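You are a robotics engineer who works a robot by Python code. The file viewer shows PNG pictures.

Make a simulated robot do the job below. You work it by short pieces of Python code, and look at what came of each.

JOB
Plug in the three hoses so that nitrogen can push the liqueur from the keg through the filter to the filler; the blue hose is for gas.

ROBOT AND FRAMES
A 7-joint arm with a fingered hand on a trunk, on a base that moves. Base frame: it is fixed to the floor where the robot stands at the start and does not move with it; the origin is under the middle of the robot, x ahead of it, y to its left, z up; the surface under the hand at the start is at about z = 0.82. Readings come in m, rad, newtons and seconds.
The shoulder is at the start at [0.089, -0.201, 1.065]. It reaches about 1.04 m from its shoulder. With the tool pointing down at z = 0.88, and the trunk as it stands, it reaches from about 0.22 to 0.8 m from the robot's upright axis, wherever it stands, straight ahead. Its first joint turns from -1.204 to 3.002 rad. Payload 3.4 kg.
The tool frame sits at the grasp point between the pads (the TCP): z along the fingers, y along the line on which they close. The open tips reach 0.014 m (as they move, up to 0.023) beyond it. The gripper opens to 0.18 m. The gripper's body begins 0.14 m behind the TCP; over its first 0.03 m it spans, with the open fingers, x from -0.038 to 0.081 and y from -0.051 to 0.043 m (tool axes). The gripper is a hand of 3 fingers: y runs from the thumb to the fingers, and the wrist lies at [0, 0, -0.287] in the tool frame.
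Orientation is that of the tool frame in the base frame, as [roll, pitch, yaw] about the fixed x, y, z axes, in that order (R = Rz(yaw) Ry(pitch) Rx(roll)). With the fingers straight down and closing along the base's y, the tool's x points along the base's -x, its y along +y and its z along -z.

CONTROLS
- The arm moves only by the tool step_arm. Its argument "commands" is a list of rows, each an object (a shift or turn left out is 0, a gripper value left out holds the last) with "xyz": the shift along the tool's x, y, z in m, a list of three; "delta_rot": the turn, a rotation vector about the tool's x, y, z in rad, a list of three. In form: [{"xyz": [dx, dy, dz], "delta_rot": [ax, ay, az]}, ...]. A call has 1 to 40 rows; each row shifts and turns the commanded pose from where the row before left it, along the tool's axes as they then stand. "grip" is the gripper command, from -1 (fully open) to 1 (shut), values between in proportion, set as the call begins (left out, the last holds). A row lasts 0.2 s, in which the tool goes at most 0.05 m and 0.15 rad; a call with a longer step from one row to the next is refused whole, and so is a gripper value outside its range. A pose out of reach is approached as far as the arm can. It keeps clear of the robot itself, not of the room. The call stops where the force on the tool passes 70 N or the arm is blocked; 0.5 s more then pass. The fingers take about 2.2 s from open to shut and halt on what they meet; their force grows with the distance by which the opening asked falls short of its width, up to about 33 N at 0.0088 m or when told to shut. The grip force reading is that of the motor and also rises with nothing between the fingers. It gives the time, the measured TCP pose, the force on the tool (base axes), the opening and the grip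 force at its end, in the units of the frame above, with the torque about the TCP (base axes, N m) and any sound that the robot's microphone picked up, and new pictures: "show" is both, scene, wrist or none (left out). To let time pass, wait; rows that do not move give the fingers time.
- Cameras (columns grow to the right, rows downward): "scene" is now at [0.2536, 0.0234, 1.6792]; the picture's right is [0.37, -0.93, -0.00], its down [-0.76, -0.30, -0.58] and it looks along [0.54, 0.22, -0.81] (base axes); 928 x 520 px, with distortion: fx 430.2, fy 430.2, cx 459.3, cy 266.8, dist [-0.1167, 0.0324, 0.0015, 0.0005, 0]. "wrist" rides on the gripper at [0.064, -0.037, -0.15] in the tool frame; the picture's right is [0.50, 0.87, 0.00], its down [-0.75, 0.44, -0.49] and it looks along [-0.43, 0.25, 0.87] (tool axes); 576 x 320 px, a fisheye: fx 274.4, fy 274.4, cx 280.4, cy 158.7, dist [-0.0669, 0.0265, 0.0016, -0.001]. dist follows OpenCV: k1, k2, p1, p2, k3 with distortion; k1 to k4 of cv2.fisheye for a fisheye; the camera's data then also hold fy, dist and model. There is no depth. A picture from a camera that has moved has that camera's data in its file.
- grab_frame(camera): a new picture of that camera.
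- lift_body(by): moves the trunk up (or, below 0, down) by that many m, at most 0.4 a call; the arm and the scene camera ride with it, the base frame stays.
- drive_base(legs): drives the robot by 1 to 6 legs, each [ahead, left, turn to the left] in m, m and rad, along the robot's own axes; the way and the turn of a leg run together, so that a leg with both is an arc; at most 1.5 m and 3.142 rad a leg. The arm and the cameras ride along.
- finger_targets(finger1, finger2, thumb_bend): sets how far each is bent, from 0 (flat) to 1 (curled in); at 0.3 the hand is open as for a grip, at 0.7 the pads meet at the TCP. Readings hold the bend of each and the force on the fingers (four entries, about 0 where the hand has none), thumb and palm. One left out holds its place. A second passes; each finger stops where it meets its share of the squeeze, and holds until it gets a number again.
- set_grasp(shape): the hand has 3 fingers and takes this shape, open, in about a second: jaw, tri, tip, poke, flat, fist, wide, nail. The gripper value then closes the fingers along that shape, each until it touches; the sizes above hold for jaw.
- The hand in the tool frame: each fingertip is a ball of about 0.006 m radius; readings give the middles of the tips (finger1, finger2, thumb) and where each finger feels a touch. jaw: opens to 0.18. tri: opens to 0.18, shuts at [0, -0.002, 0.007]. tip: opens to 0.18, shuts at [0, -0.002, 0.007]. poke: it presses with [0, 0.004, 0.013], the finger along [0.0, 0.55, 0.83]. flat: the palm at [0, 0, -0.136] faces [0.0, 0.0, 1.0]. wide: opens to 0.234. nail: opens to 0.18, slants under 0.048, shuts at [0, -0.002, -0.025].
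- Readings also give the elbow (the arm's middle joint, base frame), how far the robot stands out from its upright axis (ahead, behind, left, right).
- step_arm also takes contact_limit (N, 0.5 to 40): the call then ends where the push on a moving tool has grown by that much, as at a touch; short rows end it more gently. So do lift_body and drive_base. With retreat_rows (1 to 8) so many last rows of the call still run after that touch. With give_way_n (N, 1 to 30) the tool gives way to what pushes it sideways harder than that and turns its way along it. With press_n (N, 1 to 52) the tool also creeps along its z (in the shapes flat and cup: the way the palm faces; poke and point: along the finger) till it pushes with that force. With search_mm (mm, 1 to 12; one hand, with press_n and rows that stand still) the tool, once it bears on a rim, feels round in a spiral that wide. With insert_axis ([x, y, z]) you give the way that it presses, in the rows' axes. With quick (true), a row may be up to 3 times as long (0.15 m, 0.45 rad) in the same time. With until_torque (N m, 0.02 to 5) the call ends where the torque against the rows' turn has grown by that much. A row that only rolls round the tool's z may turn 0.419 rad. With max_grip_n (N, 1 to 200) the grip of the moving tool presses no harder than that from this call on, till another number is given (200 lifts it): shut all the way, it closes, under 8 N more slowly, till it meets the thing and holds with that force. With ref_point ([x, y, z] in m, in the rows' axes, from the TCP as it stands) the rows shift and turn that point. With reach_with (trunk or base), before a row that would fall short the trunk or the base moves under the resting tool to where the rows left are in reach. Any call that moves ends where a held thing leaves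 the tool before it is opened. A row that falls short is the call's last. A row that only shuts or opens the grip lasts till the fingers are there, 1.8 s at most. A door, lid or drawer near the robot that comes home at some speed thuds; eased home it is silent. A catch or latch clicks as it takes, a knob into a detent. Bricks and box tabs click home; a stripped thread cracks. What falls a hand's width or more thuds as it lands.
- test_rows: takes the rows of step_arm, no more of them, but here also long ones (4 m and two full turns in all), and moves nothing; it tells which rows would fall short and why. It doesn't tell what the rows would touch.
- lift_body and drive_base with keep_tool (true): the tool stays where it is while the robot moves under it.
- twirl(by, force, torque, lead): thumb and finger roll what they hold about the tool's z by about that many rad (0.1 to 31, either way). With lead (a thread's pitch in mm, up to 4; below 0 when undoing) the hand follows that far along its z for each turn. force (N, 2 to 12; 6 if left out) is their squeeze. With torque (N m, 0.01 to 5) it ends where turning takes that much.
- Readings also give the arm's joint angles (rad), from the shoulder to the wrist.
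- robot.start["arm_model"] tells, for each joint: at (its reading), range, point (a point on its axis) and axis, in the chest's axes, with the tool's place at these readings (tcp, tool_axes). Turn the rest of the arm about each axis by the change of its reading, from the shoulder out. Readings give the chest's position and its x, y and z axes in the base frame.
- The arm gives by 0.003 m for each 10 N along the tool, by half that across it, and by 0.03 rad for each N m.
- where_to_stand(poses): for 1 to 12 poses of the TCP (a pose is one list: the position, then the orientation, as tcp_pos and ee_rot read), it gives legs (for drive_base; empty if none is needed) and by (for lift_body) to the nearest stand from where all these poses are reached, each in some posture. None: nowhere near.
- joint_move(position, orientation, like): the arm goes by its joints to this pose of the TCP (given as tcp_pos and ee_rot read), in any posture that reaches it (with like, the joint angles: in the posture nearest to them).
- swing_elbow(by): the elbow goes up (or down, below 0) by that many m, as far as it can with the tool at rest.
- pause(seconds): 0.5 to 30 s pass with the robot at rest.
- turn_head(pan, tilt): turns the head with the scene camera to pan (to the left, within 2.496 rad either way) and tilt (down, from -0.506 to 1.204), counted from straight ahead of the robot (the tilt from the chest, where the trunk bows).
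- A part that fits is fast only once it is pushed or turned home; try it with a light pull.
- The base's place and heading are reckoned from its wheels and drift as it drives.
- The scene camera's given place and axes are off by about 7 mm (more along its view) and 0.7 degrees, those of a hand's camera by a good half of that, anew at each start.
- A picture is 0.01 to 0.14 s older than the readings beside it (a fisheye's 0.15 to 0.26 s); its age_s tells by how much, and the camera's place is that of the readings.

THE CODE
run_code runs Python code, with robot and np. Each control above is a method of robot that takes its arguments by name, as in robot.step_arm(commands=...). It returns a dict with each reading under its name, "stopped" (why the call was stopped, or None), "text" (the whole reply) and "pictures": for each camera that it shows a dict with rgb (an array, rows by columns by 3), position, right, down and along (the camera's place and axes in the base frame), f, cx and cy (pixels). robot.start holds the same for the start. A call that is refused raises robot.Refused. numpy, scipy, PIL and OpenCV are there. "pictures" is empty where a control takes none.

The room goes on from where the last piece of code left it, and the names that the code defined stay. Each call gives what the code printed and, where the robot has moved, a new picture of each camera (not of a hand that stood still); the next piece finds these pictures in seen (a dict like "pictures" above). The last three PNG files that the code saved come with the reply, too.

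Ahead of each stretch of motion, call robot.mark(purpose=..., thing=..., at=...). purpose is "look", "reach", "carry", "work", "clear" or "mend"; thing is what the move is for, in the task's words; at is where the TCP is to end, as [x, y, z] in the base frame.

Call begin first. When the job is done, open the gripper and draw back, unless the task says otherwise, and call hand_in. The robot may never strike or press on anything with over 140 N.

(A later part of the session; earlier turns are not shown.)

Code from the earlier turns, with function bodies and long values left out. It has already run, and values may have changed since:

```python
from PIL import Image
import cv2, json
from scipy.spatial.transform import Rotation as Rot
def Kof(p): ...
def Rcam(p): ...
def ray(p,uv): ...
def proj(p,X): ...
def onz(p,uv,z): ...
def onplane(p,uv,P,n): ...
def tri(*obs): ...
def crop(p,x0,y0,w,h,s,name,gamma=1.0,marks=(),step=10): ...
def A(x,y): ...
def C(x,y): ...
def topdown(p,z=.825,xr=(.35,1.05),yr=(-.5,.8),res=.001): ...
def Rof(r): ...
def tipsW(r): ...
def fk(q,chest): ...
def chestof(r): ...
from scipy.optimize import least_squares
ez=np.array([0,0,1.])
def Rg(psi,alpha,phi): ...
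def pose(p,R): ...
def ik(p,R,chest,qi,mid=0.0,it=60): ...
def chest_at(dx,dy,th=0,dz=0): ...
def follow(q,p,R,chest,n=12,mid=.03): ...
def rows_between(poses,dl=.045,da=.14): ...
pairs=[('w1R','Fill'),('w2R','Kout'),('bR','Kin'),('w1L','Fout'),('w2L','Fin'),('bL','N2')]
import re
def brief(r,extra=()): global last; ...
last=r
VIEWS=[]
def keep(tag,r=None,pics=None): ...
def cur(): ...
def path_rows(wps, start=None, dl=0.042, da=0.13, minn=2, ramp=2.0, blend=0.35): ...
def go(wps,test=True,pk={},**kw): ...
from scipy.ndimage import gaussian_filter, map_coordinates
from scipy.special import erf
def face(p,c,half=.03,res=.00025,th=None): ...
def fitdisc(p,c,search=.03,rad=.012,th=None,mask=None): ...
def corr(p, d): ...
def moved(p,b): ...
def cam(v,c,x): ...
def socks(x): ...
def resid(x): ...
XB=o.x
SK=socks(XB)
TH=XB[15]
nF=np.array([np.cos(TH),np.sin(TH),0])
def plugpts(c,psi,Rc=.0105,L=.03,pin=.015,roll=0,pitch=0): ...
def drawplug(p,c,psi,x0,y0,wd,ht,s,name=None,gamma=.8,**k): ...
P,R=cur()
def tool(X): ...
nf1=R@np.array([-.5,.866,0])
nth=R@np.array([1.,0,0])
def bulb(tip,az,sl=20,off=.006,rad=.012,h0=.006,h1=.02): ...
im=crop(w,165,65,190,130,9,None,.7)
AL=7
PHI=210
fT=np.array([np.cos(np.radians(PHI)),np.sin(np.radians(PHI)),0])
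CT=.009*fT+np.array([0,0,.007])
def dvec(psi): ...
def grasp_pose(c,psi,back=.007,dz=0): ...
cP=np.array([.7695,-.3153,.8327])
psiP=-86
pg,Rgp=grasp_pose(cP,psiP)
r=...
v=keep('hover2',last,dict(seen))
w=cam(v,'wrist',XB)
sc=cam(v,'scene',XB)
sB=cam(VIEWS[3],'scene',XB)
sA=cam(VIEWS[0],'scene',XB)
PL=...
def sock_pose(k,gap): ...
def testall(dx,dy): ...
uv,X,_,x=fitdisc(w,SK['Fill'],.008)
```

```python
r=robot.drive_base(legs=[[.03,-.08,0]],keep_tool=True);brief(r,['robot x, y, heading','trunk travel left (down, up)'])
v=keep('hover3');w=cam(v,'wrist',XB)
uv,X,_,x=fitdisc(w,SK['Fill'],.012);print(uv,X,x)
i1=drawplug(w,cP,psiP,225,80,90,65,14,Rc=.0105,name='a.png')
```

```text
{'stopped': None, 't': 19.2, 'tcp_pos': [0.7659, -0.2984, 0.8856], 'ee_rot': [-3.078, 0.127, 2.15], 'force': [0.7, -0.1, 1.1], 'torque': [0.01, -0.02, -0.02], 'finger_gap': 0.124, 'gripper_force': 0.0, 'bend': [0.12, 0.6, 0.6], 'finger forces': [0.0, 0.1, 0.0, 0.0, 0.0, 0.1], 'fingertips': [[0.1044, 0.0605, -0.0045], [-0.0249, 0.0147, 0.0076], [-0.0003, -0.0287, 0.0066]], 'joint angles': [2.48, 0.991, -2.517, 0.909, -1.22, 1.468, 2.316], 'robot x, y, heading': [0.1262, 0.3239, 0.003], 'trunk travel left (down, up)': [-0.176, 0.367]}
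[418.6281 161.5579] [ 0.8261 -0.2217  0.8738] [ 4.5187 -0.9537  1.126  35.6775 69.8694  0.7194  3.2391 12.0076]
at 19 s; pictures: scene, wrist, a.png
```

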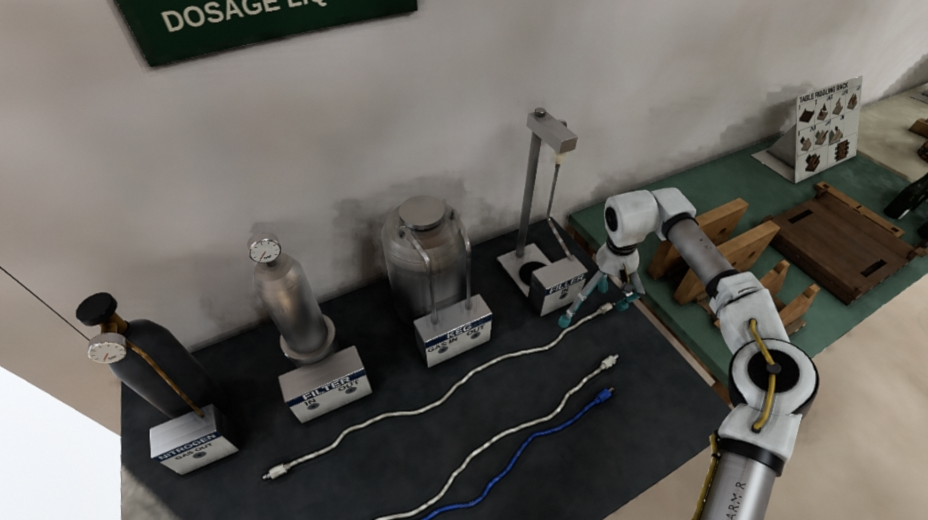

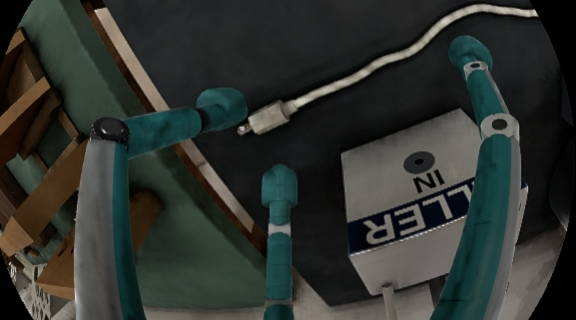

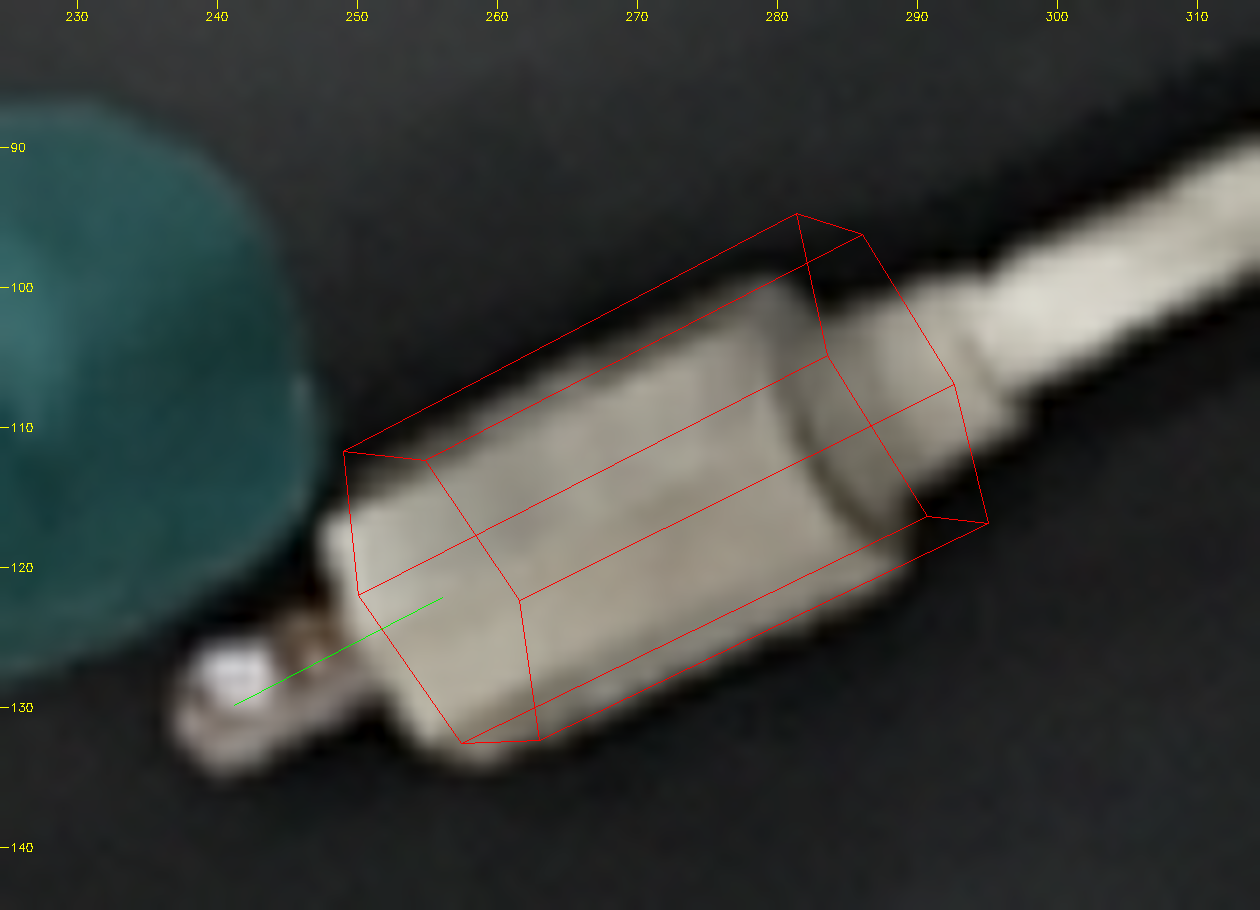

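```python
def rays(p,uv):
    pt=np.array(uv,float).reshape(-1,1,2)
    if p['model']=='fisheye': n=cv2.fisheye.undistortPoints(pt,Kof(p),np.array(p['dist'],float).reshape(4,1))
    else: n=cv2.undistortPointsIter(pt,Kof(p),np.array(p['dist'],float),None,None,(3,50,1e-9))
    d=np.c_[n.reshape(-1,2),np.ones(len(n))]@Rcam(p).T;return d/np.linalg.norm(d,axis=1)[:,None]
DIM=dict(R=.0095,L=.030,pin=.016,rp=.0033)
def prof(D): # (s0,s1,r0,r1) pieces along the axis, s=0 at the barrel's middle
    h=D['L']/2;return [(-h,h,D['R'],D['R']),(h,h+D['pin'],D['rp'],D['rp']),(-h-.0105,-h,.005,.007),(-h-.022,-h-.0105,.004,.004)]
def sdist(o,dr,c,d,D):
    t0=(c-o)@dr.T;ts=np.linspace(-.04,.04,81)
    X=(o-c)+dr[:,None,:]*(t0[:,None]+ts)[...,None];s=X@d;r=np.sqrt(np.maximum((X*X).sum(2)-s*s,0))
    best=np.full(len(dr),1.)
    for s0,s1,r0,r1 in prof(D):
        a=np.abs(s-(s0+s1)/2)-(s1-s0)/2;b=r-(r0+(r1-r0)*np.clip((s-s0)/(s1-s0),0,1))
        sd=np.hypot(np.maximum(a,0),np.maximum(b,0))+np.minimum(np.maximum(a,b),0);best=np.minimum(best,sd.min(1))
    return best
def outline(im,p,c,d,x0,y0,s,D=None):
    D=D or DIM;l=np.cross(ez,d);l/=np.linalg.norm(l);u=np.cross(d,l);a=np.linspace(0,2*np.pi,33)
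    cir=np.cos(a)[:,None]*l+np.sin(a)[:,None]*u
    for s0,s1,r0,r1 in prof(D)[:3]:
        q=((proj(p,np.vstack([c+d*s0+r0*cir,c+d*s1+r1*cir]))-[x0,y0]+.5)*s).astype(np.int32)
        cv2.polylines(im,[cv2.convexHull(q)],True,(255,0,0),1)
    return im
def showplug(p,c,d,name=None,half=45,s=11,gamma=.8,D=None,marks=()):
    u=proj(p,c);H,W=p['rgb'].shape[:2];x0=int(np.clip(u[0]-half,0,W-2*half));y0=int(np.clip(u[1]-half,0,H-2*half))
    im=outline(crop(p,x0,y0,2*half,2*half,s,None,gamma,marks),p,c,d,x0,y0,s,D)
    if name: Image.fromarray(im).save(name)
    return im
def fitplug(p,c,psi,blue=False,z=None,dims=False,thr=None):
    z=c[2] if z is None else z;c=np.array([c[0],c[1],z]);f=p['rgb'].astype(float)
    teal=cv2.dilate(((f[...,1]-f[...,0]>12)&(f[...,2]-f[...,1]<14)).astype(np.uint8),np.ones((3,3)))>0
    g=f.mean(2);x=np.array([c[0]*1e3,c[1]*1e3,psi]+([9.5,30,16] if dims else []))
    for sg in(2.5,1,.5):
        u=proj(p,[x[0]/1e3,x[1]/1e3,z]);dist=np.linalg.norm(c-p['position']);hw=int(.045/dist*p['f'])
        U,V=np.meshgrid(np.arange(max(0,int(u[0])-hw),min(f.shape[1],int(u[0])+hw)),np.arange(max(0,int(u[1])-hw),min(f.shape[0],int(u[1])+hw)))
        U=U.ravel();V=V.ravel();dr=rays(p,np.c_[U,V]);cc=np.array([x[0]/1e3,x[1]/1e3,z])
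        sd=sdist(p['position'],dr,cc,dvec(x[2]),DIM);bg=np.median(g[V,U][(sd>.003)&(sd<.012)])
        X=p['position']+dr*((z-p['position'][2])/dr[:,2])[:,None]
        k=(sd<.003*sg+.002)&~teal[V,U]&((X-cc)@dvec(x[2])>-.032)
        t=thr or 25
        m=np.clip((g-bg-t+15)/30,0,1)
        if blue: m=np.maximum(m,np.clip((f[...,2]-f[...,0]-15)/25,0,1))
        m=gaussian_filter(m,max(.01,(sg-.5)*1e-3/dist*p['f']*.6))[V,U][k];dk=dr[k]
        def res(x):
            D=dict(DIM,R=x[3]/1e3,L=x[4]/1e3,pin=x[5]/1e3) if dims else DIM
            return .5*(1-erf(sdist(p['position'],dk,np.array([x[0]/1e3,x[1]/1e3,z]),dvec(x[2]),D)*1e3/sg))-m
        x=least_squares(res,x,diff_step=None,x_scale=1.).x
    return np.array([x[0]/1e3,x[1]/1e3,z]),x[2],x[3:]
ims=[]
for vv in VIEWS[-3:]:
    ww=cam(vv,'wrist',XB);c,ps,dm=fitplug(ww,cP,psiP,dims=True);print(vv['tag'],c,ps,dm)
    c,ps,_=fitplug(ww,cP,psiP);print('   ',c,ps);ims.append(showplug(ww,c,dvec(ps),half=40,s=8))
Image.fromarray(np.hstack(ims)).save('a.png')
print(robot.grab_frame(camera='wrist')['taken'])
for vv in VIEWS[3:]: print(vv['R'].T@(vv['wrist']['position']-vv['p']),(vv['R'].T@Rcam(vv['wrist'])).T.ravel())
```

```text
hover1 [ 0.7692 -0.3163  0.8327] -86.65889190918759 [  9.2127  24.0841 852.7653]
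    [ 0.7696 -0.3184  0.8327] -85.75087552211363
hover2 [ 0.7705 -0.318   0.8327] -86.6545749042746 [ 9.3703 25.7968 15.6827]
    [ 0.7704 -0.3178  0.8327] -86.62177307636478
hover3 [ 0.7706 -0.3197  0.8327] -86.67658797389406 [ 9.1842 26.1144 15.1372]
    [ 0.7705 -0.3181  0.8327] -86.74403816031929

[ 0.0651 -0.0363 -0.1508] [ 0.499   0.8666  0.0003 -0.7545  0.4347 -0.4917 -0.4263  0.2451  0.8707]
[ 0.0644 -0.0363 -0.1517] [ 0.4986  0.8668  0.0017 -0.7545  0.4349 -0.4915 -0.4268  0.2438  0.8709]
[ 0.0633 -0.0364 -0.1506] [ 0.4992  0.8665  0.0017 -0.754   0.4354 -0.4919 -0.4269  0.2443  0.8707]
at 19 s; pictures: a.png
```

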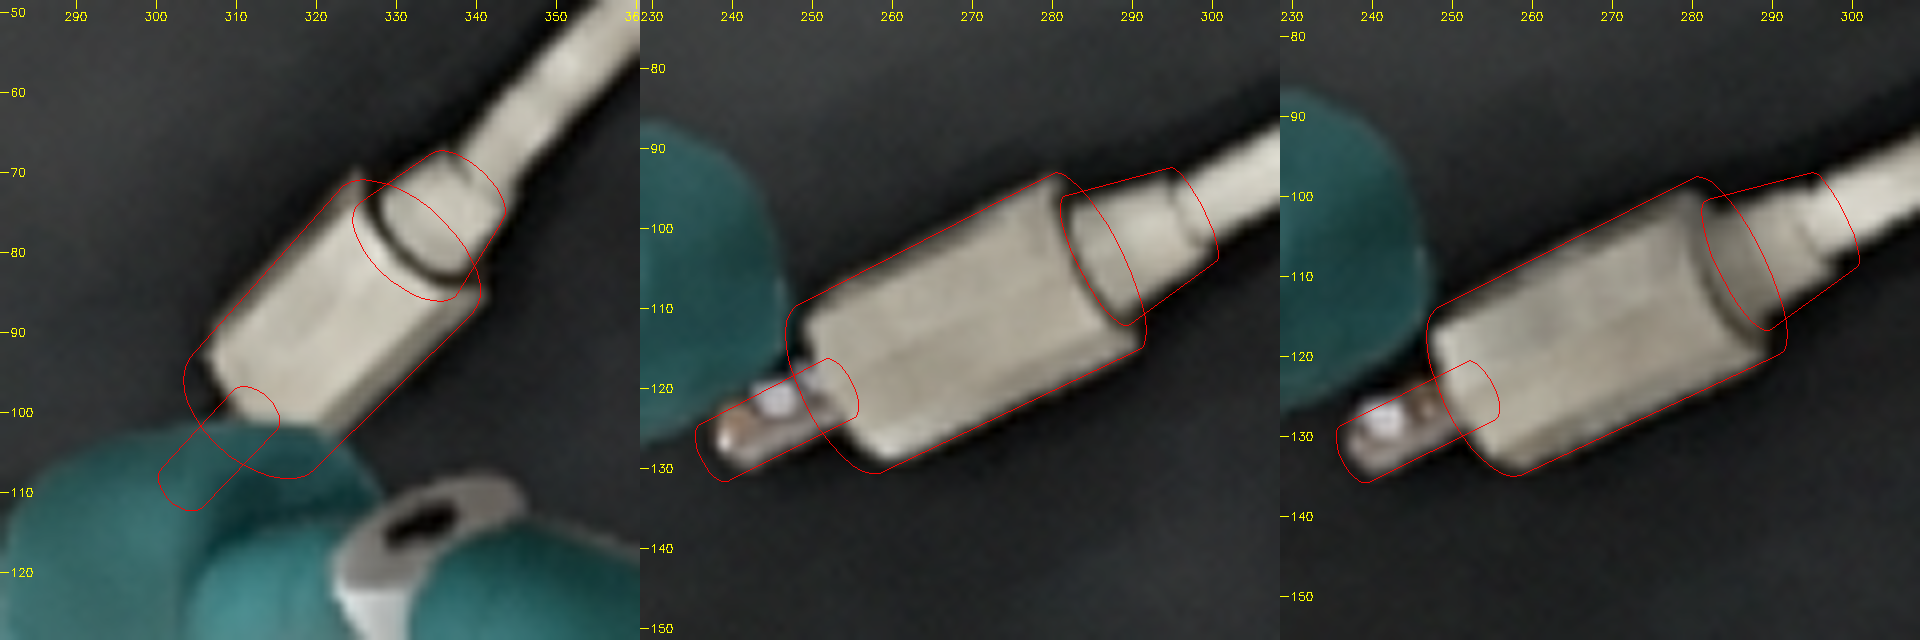

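```python
DIM=dict(R=.0093,L=.028,pin=.015,rp=.0032)
PCT=np.mean([vv['R'].T@(vv['wrist']['position']-vv['p']) for vv in VIEWS if 'wrist' in vv],0)
RCT=Rot.from_matrix([vv['R'].T@Rcam(vv['wrist']) for vv in VIEWS if 'wrist' in vv]).mean().as_matrix();print(PCT)
def toolfrom(pw):
    R=Rcam(pw)@RCT.T;return pw['position']-R@PCT,R
def cur(): return toolfrom(robot.grab_frame(camera='wrist')['pictures']['wrist'])
cP,psiP,_=fitplug(w,cP,psiP);print(cP,psiP)
AL=5.5
pg,Rgp=grasp_pose(cP,psiP,back=.0075,dz=-.001);print(pg)
robot.mark(purpose='reach',thing='right plug of the rear white hose',at=[float(x) for x in pg])
r=robot.finger_targets(finger1=0.);brief(r)
r=go([(pg+[0,0,.022],Rgp),(pg,Rgp)],contact_limit=4,pk=dict(dl=.012,ramp=0));print(cur()[0]-pg)
```

```text
[ 0.0642 -0.0364 -0.1513]
[ 0.7706 -0.3193  0.8327] -86.57681980540018
[ 0.7696 -0.3022  0.8378]
{'stopped': None, 't': 20.1, 'tcp_pos': [0.7657, -0.2985, 0.8855], 'ee_rot': [-3.078, 0.127, 2.15], 'force': [-0.9, -0.5, -1.1], 'torque': [0.04, 0.01, 0.0], 'finger_gap': 0.1404, 'gripper_force': 0.0, 'bend': [0.01, 0.6, 0.6], 'finger forces': [0.0, 0.1, 0.0, 0.0, 0.1, 0.1], 'fingertips': [[0.119, 0.0697, -0.0143], [-0.0249, 0.0147, 0.0076], [-0.0003, -0.0287, 0.0066]], 'joint angles': [2.478, 0.991, -2.517, 0.906, -1.218, 1.468, 2.313]}
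  + mean force [0.02, 0.1, 0.11]
{'stopped': None, 't': 22.9, 'tcp_pos': [0.7685, -0.3029, 0.8375], 'ee_rot': [-3.09, 0.088, 2.153], 'force': [-0.4, -1.4, -0.6], 'torque': [0.01, 0.0, -0.02], 'finger_gap': 0.1404, 'gripper_force': 0.0, 'bend': [0.01, 0.6, 0.6], 'finger forces': [0.1, 0.0, 0.0, 0.0, 0.0, 0.0], 'fingertips': [[0.119, 0.0697, -0.0143], [-0.0249, 0.0147, 0.0076], [-0.0003, -0.0287, 0.0066]], 'joint angles': [2.293, 1.037, -2.316, 0.852, -1.285, 1.464, 2.285]}
  + joints allow a turn about the tool's z of [0.698, -5.236]
err mm [-1.0876 -0.7388 -0.3052] deg [-0.3439  0.0113 -0.197 ]
[-0.0006 -0.0017 -0.0004]
at 23 s; pictures: scene, wrist
```

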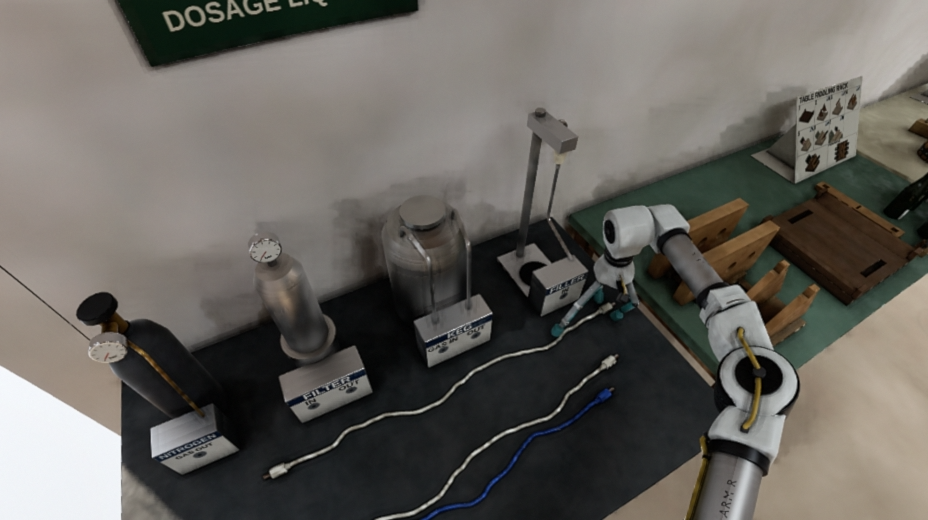

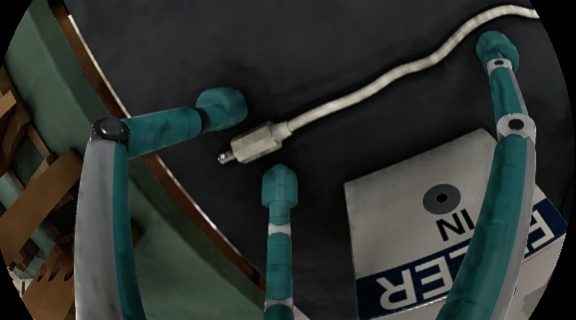

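```python
v=keep('down1',last,dict(seen));w=cam(v,'wrist',XB);w3=cam(VIEWS[-2],'wrist',XB)
c1,ps1,_=fitplug(w,cP,psiP);c3,ps3,_=fitplug(w3,cP,psiP)
X,e=tri((w,proj(w,c1)),(w3,proj(w3,c3)));print(c1,ps1,c3,X,e)
P,R=cur();T=P+np.array(last['fingertips'])@R.T;print('tips',T)
d=dvec(ps1);l=np.cross(ez,d)
for t in T[1:]: print('along',(t-X)@d,'side',(t-X)@l,'up',(t-X)[2])
print(fitdisc(w,SK['Fill'],.012)[1::2])
showplug(w,c1,d,'a.png',half=60,s=9,marks=list(proj(w,T[1:])))
pass
```

```text
[ 0.7688 -0.3214  0.8327] -86.71168478117255 [ 0.7706 -0.3193  0.8327] [ 0.77   -0.3207  0.8319] [0.0014 0.0014]
tips [[ 0.7621 -0.1654  0.8375]
 [ 0.7949 -0.3173  0.8312]
 [ 0.7451 -0.3204  0.8323]]
along -0.0018686305993823123 side 0.025042554466464518 up -0.0006688476510253727
along -0.001680507816821056 side -0.02484186830876692 up 0.0004397434370901898
(array([ 0.8262, -0.2246,  0.8711]), array([ 7.3946,  1.7515,  1.2151, 36.6396, 65.1191,  0.4855,  3.3828, 12.0802]))
at 23 s; pictures: a.png
```

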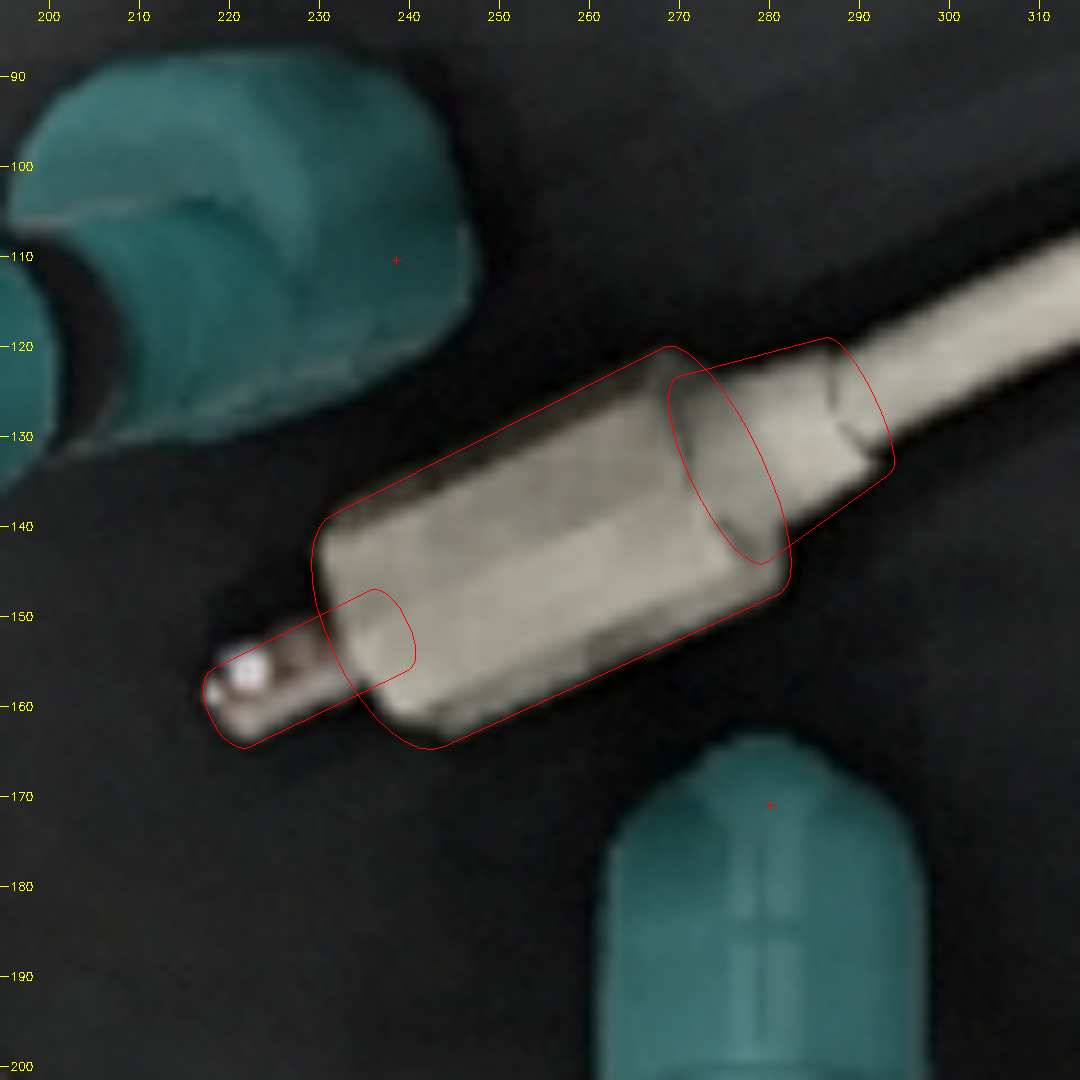

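```python
robot.mark(purpose='reach',thing='right plug of the rear white hose',at=[float(x) for x in pg])
r=robot.finger_targets(finger2=.67,thumb_bend=.67);brief(r);print(r['text'])
v=keep('grip1');w=cam(v,'wrist',XB);P,R=cur();T=P+np.array(last['fingertips'])@R.T
c1,ps1,_=fitplug(w,c1,ps1);print(c1,ps1)
showplug(w,c1,dvec(ps1),'a.png',half=60,s=9,marks=list(proj(w,T[1:])));pass
```

```text
{'stopped': None, 't': 24.1, 'tcp_pos': [0.7694, -0.3021, 0.8379], 'ee_rot': [-3.091, 0.087, 2.153], 'force': [-0.2, -0.3, -0.2], 'torque': [0.0, 0.01, 0.01], 'finger_gap': 0.1314, 'gripper_force': 6.9, 'bend': [0.01, 0.67, 0.67], 'finger forces': [0.1, 7.2, 0.1, 0.0, 7.2, 0.1], 'fingertips': [[0.119, 0.0697, -0.0143], [-0.0106, 0.0087, 0.0081], [-0.0004, -0.0139, 0.0086]], 'joint angles': [2.293, 1.035, -2.316, 0.85, -1.283, 1.466, 2.283]}
  + mean force [-0.09, -0.35, 0.14]
  + touch [None, [-0.0104, 0.0053, 0.0078], [-0.0015, -0.0099, 0.0083]]
t: 24.1
tcp_pos: [0.7694, -0.3021, 0.8379]
ee_rot: [-3.091, 0.087, 2.153]
force: [-0.2, -0.3, -0.2]
mean force: [-0.09, -0.35, 0.14]
torque: [0.0, 0.01, 0.01]
finger_gap: 0.1314
gripper_force: 6.9
shape: fingers
bend: [0.01, 0.67, 0.67]
finger forces: [0.1, 7.2, 0.1, 0.0, 7.2, 0.1]
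fingertips: [[0.119, 0.0697, -0.0143], [-0.0106, 0.0087, 0.0081], [-0.0004, -0.0139, 0.0086]]
touch: [-, [-0.0104, 0.0053, 0.0078], [-0.0015, -0.0099, 0.0083]]
joint angles: [2.293, 1.035, -2.316, 0.85, -1.283, 1.466, 2.283]
elbow: [0.4122, -0.2013, 1.1512]
trunk travel left (down, up): [-0.176, 0.367]
robot x, y, heading: [0.1261, 0.324, 0.003]
stands out: [0.709, 0.29, 0.268, 0.705]
chest position: [0.1957, 0.3124, 1.0698]
chest axes: [[0.9724, 0.0037, -0.2331], [-0.0022, 1.0, 0.0064], [0.2331, -0.0057, 0.9724]]
head pan, tilt: [-0.45, 0.85]
[ 0.7709 -0.3185  0.8327] -83.22506187664278
at 24 s; pictures: scene, wrist, a.png
```

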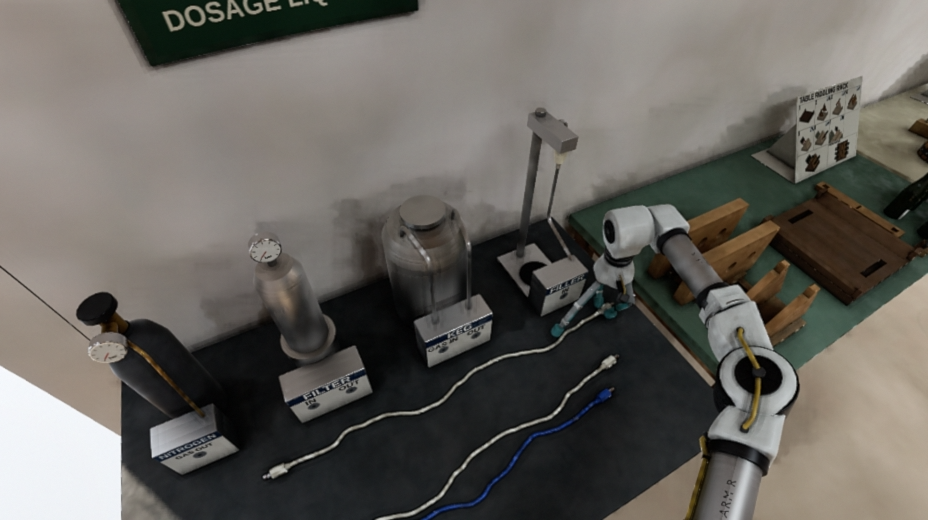

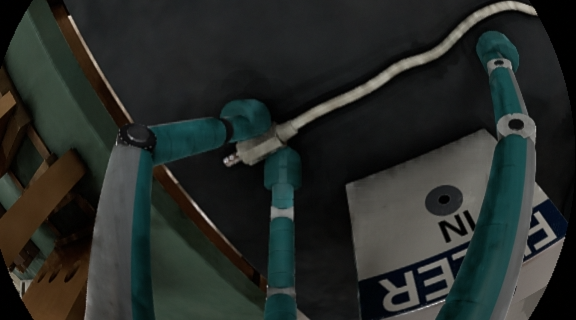

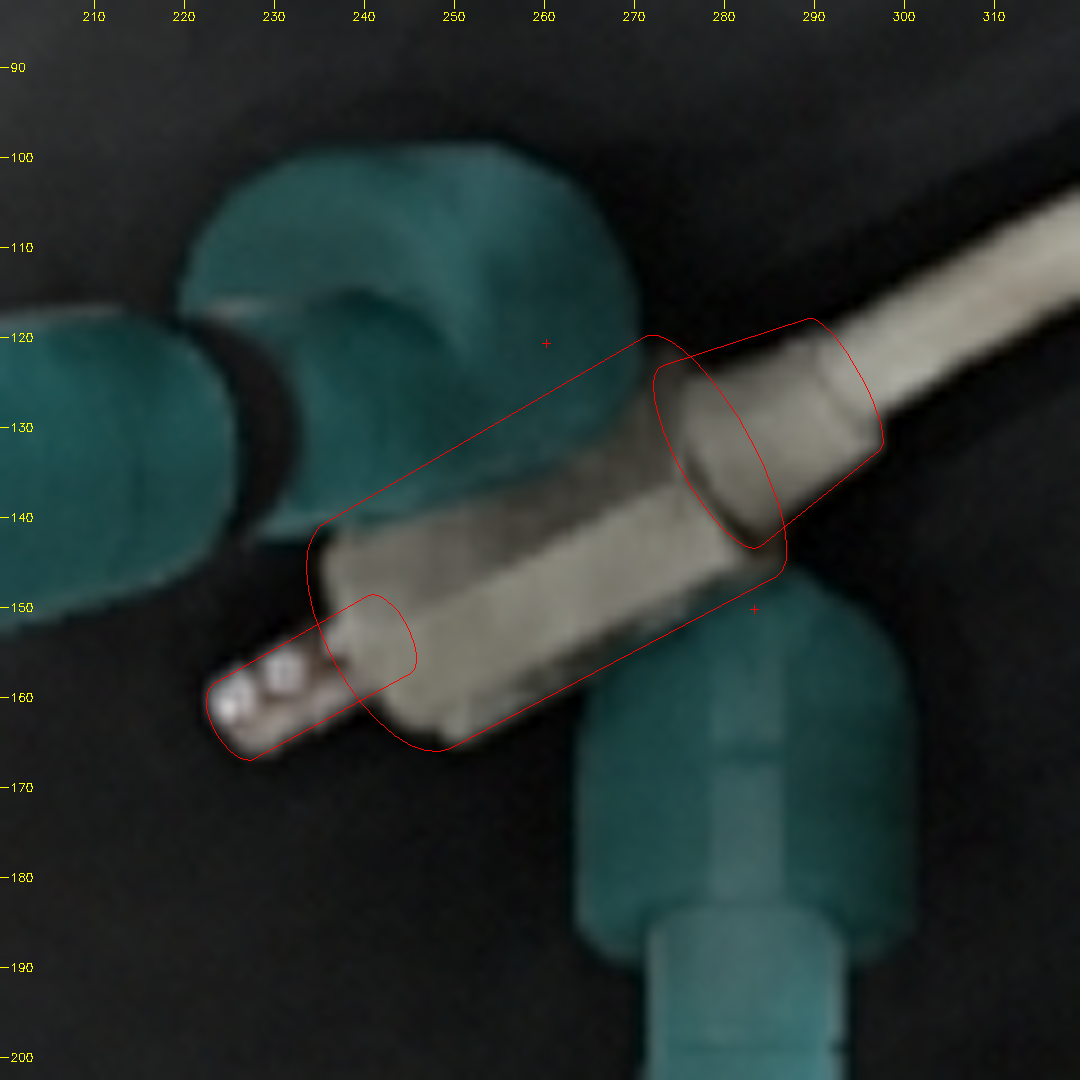

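```python
r=robot.finger_targets(finger2=.73,thumb_bend=.73);brief(r)
v=keep('grip1b');w=cam(v,'wrist',XB);P,R=cur();T=P+np.array(last['fingertips'])@R.T
c1,ps1,_=fitplug(w,c1,ps1);print(c1,ps1)
tc=P+np.array(last['touch'][1:],float)@R.T;print('touch rel',(tc-c1)@dvec(ps1),(tc-c1)@np.cross(ez,dvec(ps1)),(tc-c1)[:,2])
showplug(w,c1,dvec(ps1),'a.png',half=60,s=9,marks=list(proj(w,T[1:])));pass
```

```text
{'stopped': None, 't': 25.0, 'tcp_pos': [0.7695, -0.3019, 0.8382], 'ee_rot': [-3.09, 0.088, 2.152], 'force': [-0.2, 1.2, 0.7], 'torque': [-0.03, -0.01, -0.05], 'finger_gap': 0.1301, 'gripper_force': 12.3, 'bend': [0.01, 0.68, 0.69], 'finger forces': [0.1, 12.7, 0.0, 0.0, 12.3, 0.0], 'fingertips': [[0.119, 0.0697, -0.0143], [-0.0048, 0.0128, 0.0058], [0.0003, -0.0112, 0.0094]], 'joint angles': [2.293, 1.035, -2.316, 0.85, -1.283, 1.466, 2.283]}
  + mean force [0.14, 0.12, 0.3]
  + touch [None, [-0.0029, 0.0093, 0.0067], [0.0002, -0.0066, 0.008]]
[ 0.7748 -0.3113  0.8327] -62.99931684914729
touch rel [-0.0088 -0.01  ] [ 0.0083 -0.0078] [-0.0012 -0.0019]
at 25 s; pictures: scene, wrist, a.png
```

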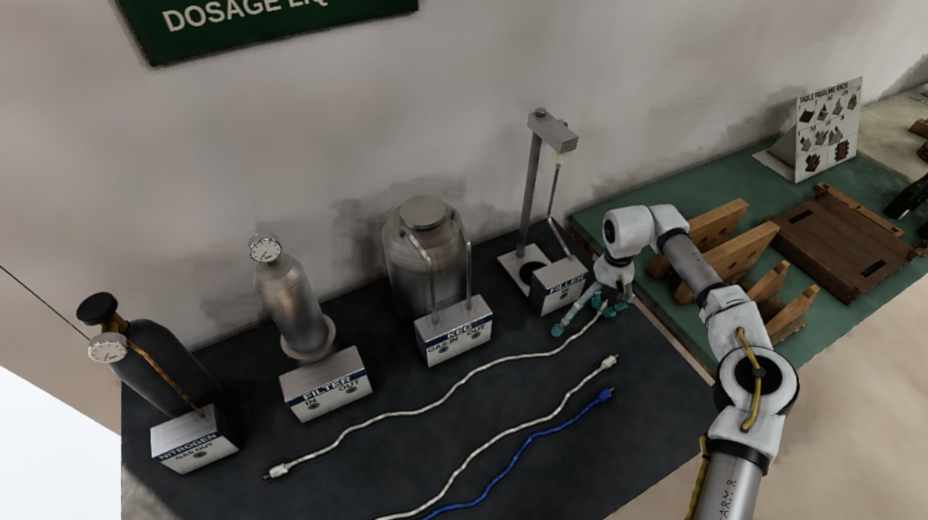

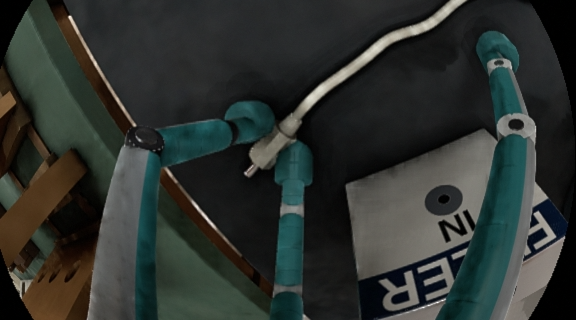

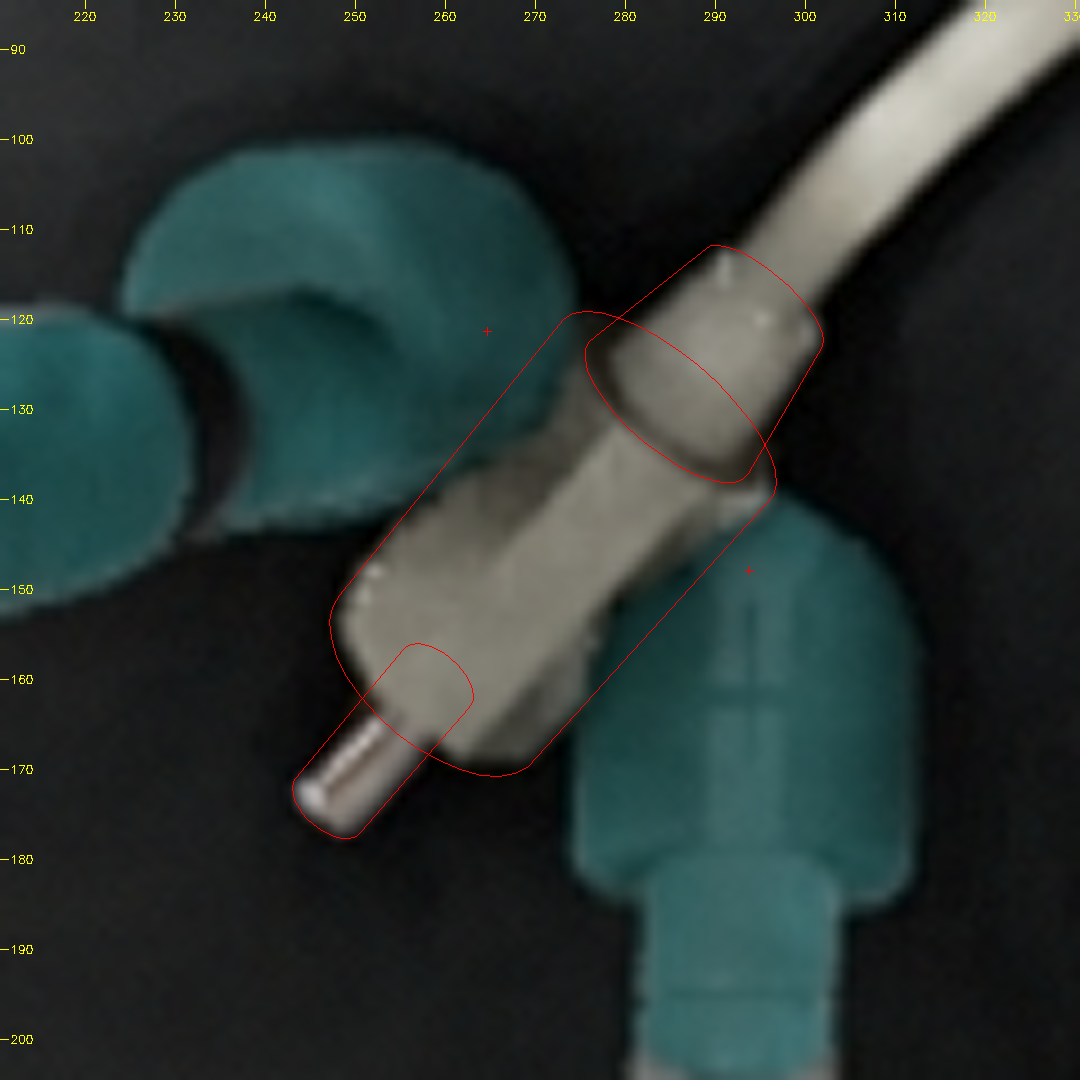

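```python
AL=30;PHI=180
robot.mark(purpose='mend',thing='right plug of the rear white hose',at=[.762,-.305,.885])
r=robot.finger_targets(finger2=.61,thumb_bend=.58);brief(r)
v=keep('rel1');w=cam(v,'wrist',XB)
c1,ps1,_=fitplug(w,c1,-70);print(c1,ps1)
showplug(w,c1,dvec(ps1),'a.png',half=60,s=9)
CT=np.array([0,-.0155,.007])
pg,Rgp=grasp_pose(c1,ps1,back=.004)
P,R=cur()
rows=path_rows([(P+[0,0,.04],R),(pg+[0,0,.055],Rgp),(pg,Rgp)])
print(pg,robot.test_rows(commands=rows)['text'])
```

```text
{'stopped': None, 't': 26.1, 'tcp_pos': [0.7693, -0.3022, 0.8379], 'ee_rot': [-3.091, 0.087, 2.154], 'force': [0.9, -0.5, 0.0], 'torque': [-0.04, 0.01, -0.02], 'finger_gap': 0.1451, 'gripper_force': 0.0, 'bend': [0.01, 0.61, 0.57], 'finger forces': [0.0, 0.1, 0.0, 0.0, 0.1, 0.0], 'fingertips': [[0.119, 0.0697, -0.0143], [-0.023, 0.0137, 0.0067], [-0.0002, -0.0361, 0.0078]], 'joint angles': [2.293, 1.035, -2.316, 0.85, -1.283, 1.466, 2.283]}
  + mean force [-0.02, 0.31, 0.19]
[ 0.7719 -0.3161  0.8327] -77.10415934334783
[ 0.7854 -0.3054  0.8388] every row is in reach
fingertips at the last pose, as now bent (base frame): [[0.828, -0.182, 0.793], [0.805, -0.325, 0.845], [0.752, -0.317, 0.832]]
at 26 s; pictures: scene, wrist, a.png
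```

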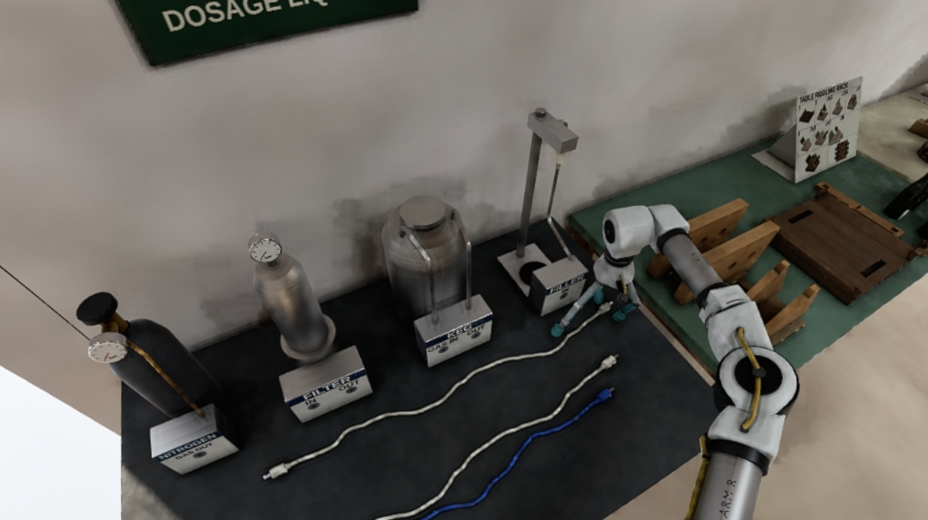

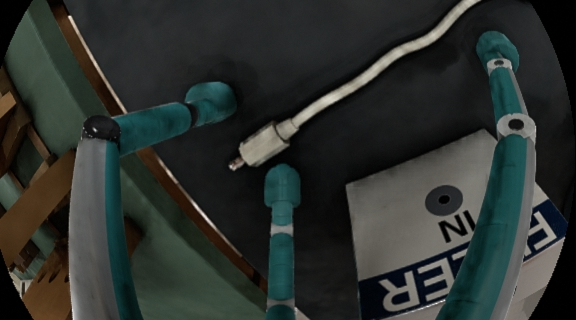

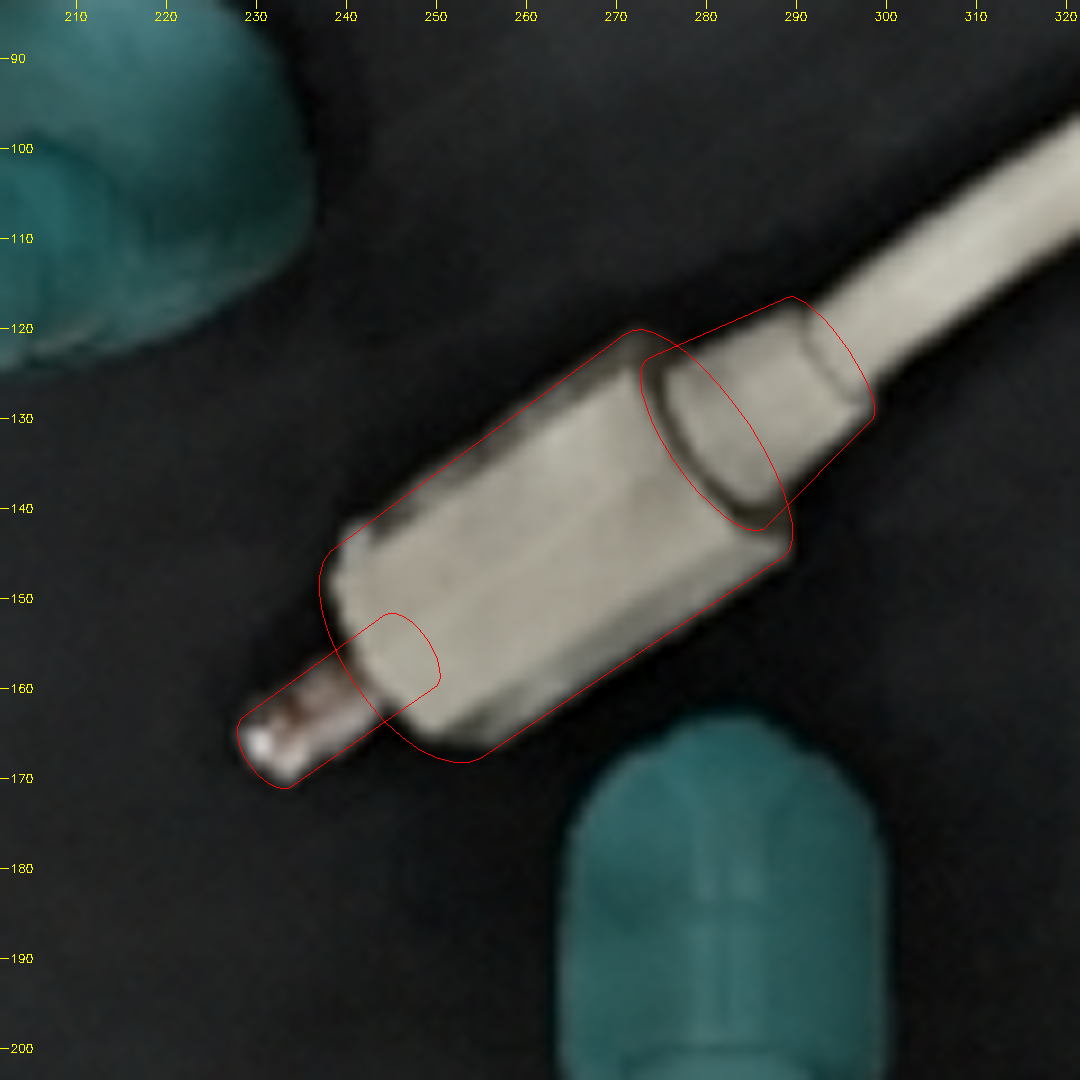

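```python
robot.mark(purpose='mend',thing='right plug of the rear white hose',at=[float(x) for x in pg])
r=go([(P+[0,0,.04],R)],pk=dict(minn=5))
r=robot.step_arm(commands=[{'xyz':[0,0,-.002]}]*5,grip=.29);brief(r)
r=robot.finger_targets(finger1=.7,finger2=.7);brief(r)
if r['bend'][0]>.6: r=go([(pg+[0,0,.03],Rgp)],pk=dict(da=.11))
v=keep('hover4');w=cam(v,'wrist',XB)
c1,ps1,_=fitplug(w,c1,ps1);print(c1,ps1)
showplug(w,c1,dvec(ps1),'a.png',half=60,s=9);pass
```

```text
{'stopped': None, 't': 27.7, 'tcp_pos': [0.7695, -0.3023, 0.8785], 'ee_rot': [-3.092, 0.085, 2.153], 'force': [0.1, -0.1, -0.3], 'torque': [0.0, 0.02, -0.04], 'finger_gap': 0.145, 'gripper_force': 0.0, 'bend': [0.01, 0.61, 0.57], 'finger forces': [0.0, 0.1, 0.0, 0.0, 0.0, 0.0], 'fingertips': [[0.119, 0.0697, -0.0143], [-0.023, 0.0137, 0.0067], [-0.0004, -0.0362, 0.0072]], 'joint angles': [2.309, 1.038, -2.19, 0.82, -1.37, 1.574, 2.271]}
  + joints allow a turn about the tool's z of [0.698, -5.236]
err mm [ 0.7924 -0.3717  0.4104] deg [ 0.091   0.0575 -0.0205]
{'stopped': None, 't': 29.3, 'tcp_pos': [0.7691, -0.3001, 0.8884], 'ee_rot': [-3.09, 0.086, 2.154], 'force': [-0.8, -0.1, 0.2], 'torque': [-0.01, 0.03, -0.02], 'finger_gap': 0.0669, 'gripper_force': 6.9, 'bend': [0.53, 0.56, 0.56], 'finger forces': [0.1, 0.0, 0.0, 0.1, 0.0, 0.0], 'fingertips': [[0.0396, 0.0231, 0.0068], [-0.0321, 0.0188, 0.007], [0.0, -0.0374, 0.0075]], 'joint angles': [2.321, 1.033, -2.187, 0.817, -1.374, 1.592, 2.272]}
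  + joints allow a turn about the tool's z of [0.698, -5.236]
{'stopped': None, 't': 30.2, 'tcp_pos': [0.769, -0.3001, 0.8882], 'ee_rot': [-3.09, 0.086, 2.154], 'force': [0.6, 1.3, 0.2], 'torque': [-0.03, 0.0, 0.03], 'finger_gap': 0.0181, 'gripper_force': 0.0, 'bend': [0.7, 0.7, 0.59], 'finger forces': [0.1, 0.0, 0.0, 0.0, 0.1, 0.1], 'fingertips': [[0.0055, 0.0031, 0.0065], [-0.0059, 0.0033, 0.0076], [-0.0001, -0.029, 0.0057]], 'joint angles': [2.321, 1.033, -2.187, 0.817, -1.374, 1.592, 2.272]}
  + mean force [0.11, 0.1, -0.12]
{'stopped': None, 't': 32.2, 'tcp_pos': [0.7845, -0.3044, 0.8699], 'ee_rot': [-3.141, 0.521, 1.802], 'force': [-0.1, -0.7, -0.5], 'torque': [0.0, 0.01, 0.01], 'finger_gap': 0.0181, 'gripper_force': 0.1, 'bend': [0.7, 0.7, 0.59], 'finger forces': [0.1, 0.0, 0.0, 0.1, 0.0, 0.0], 'fingertips': [[0.0055, 0.0031, 0.0065], [-0.0059, 0.0033, 0.0076], [-0.0001, -0.029, 0.0057]], 'joint angles': [2.358, 1.08, -2.182, 1.22, -1.819, 1.471, 3.004]}
  + joints allow a turn about the tool's z of [0.0, -5.934]
err mm [-0.856   0.9592  1.1378] deg [0.1384 0.0623 0.3342]
[ 0.7717 -0.3142  0.8327] -76.9335864178708
at 32 s; pictures: scene, wrist, a.png
```

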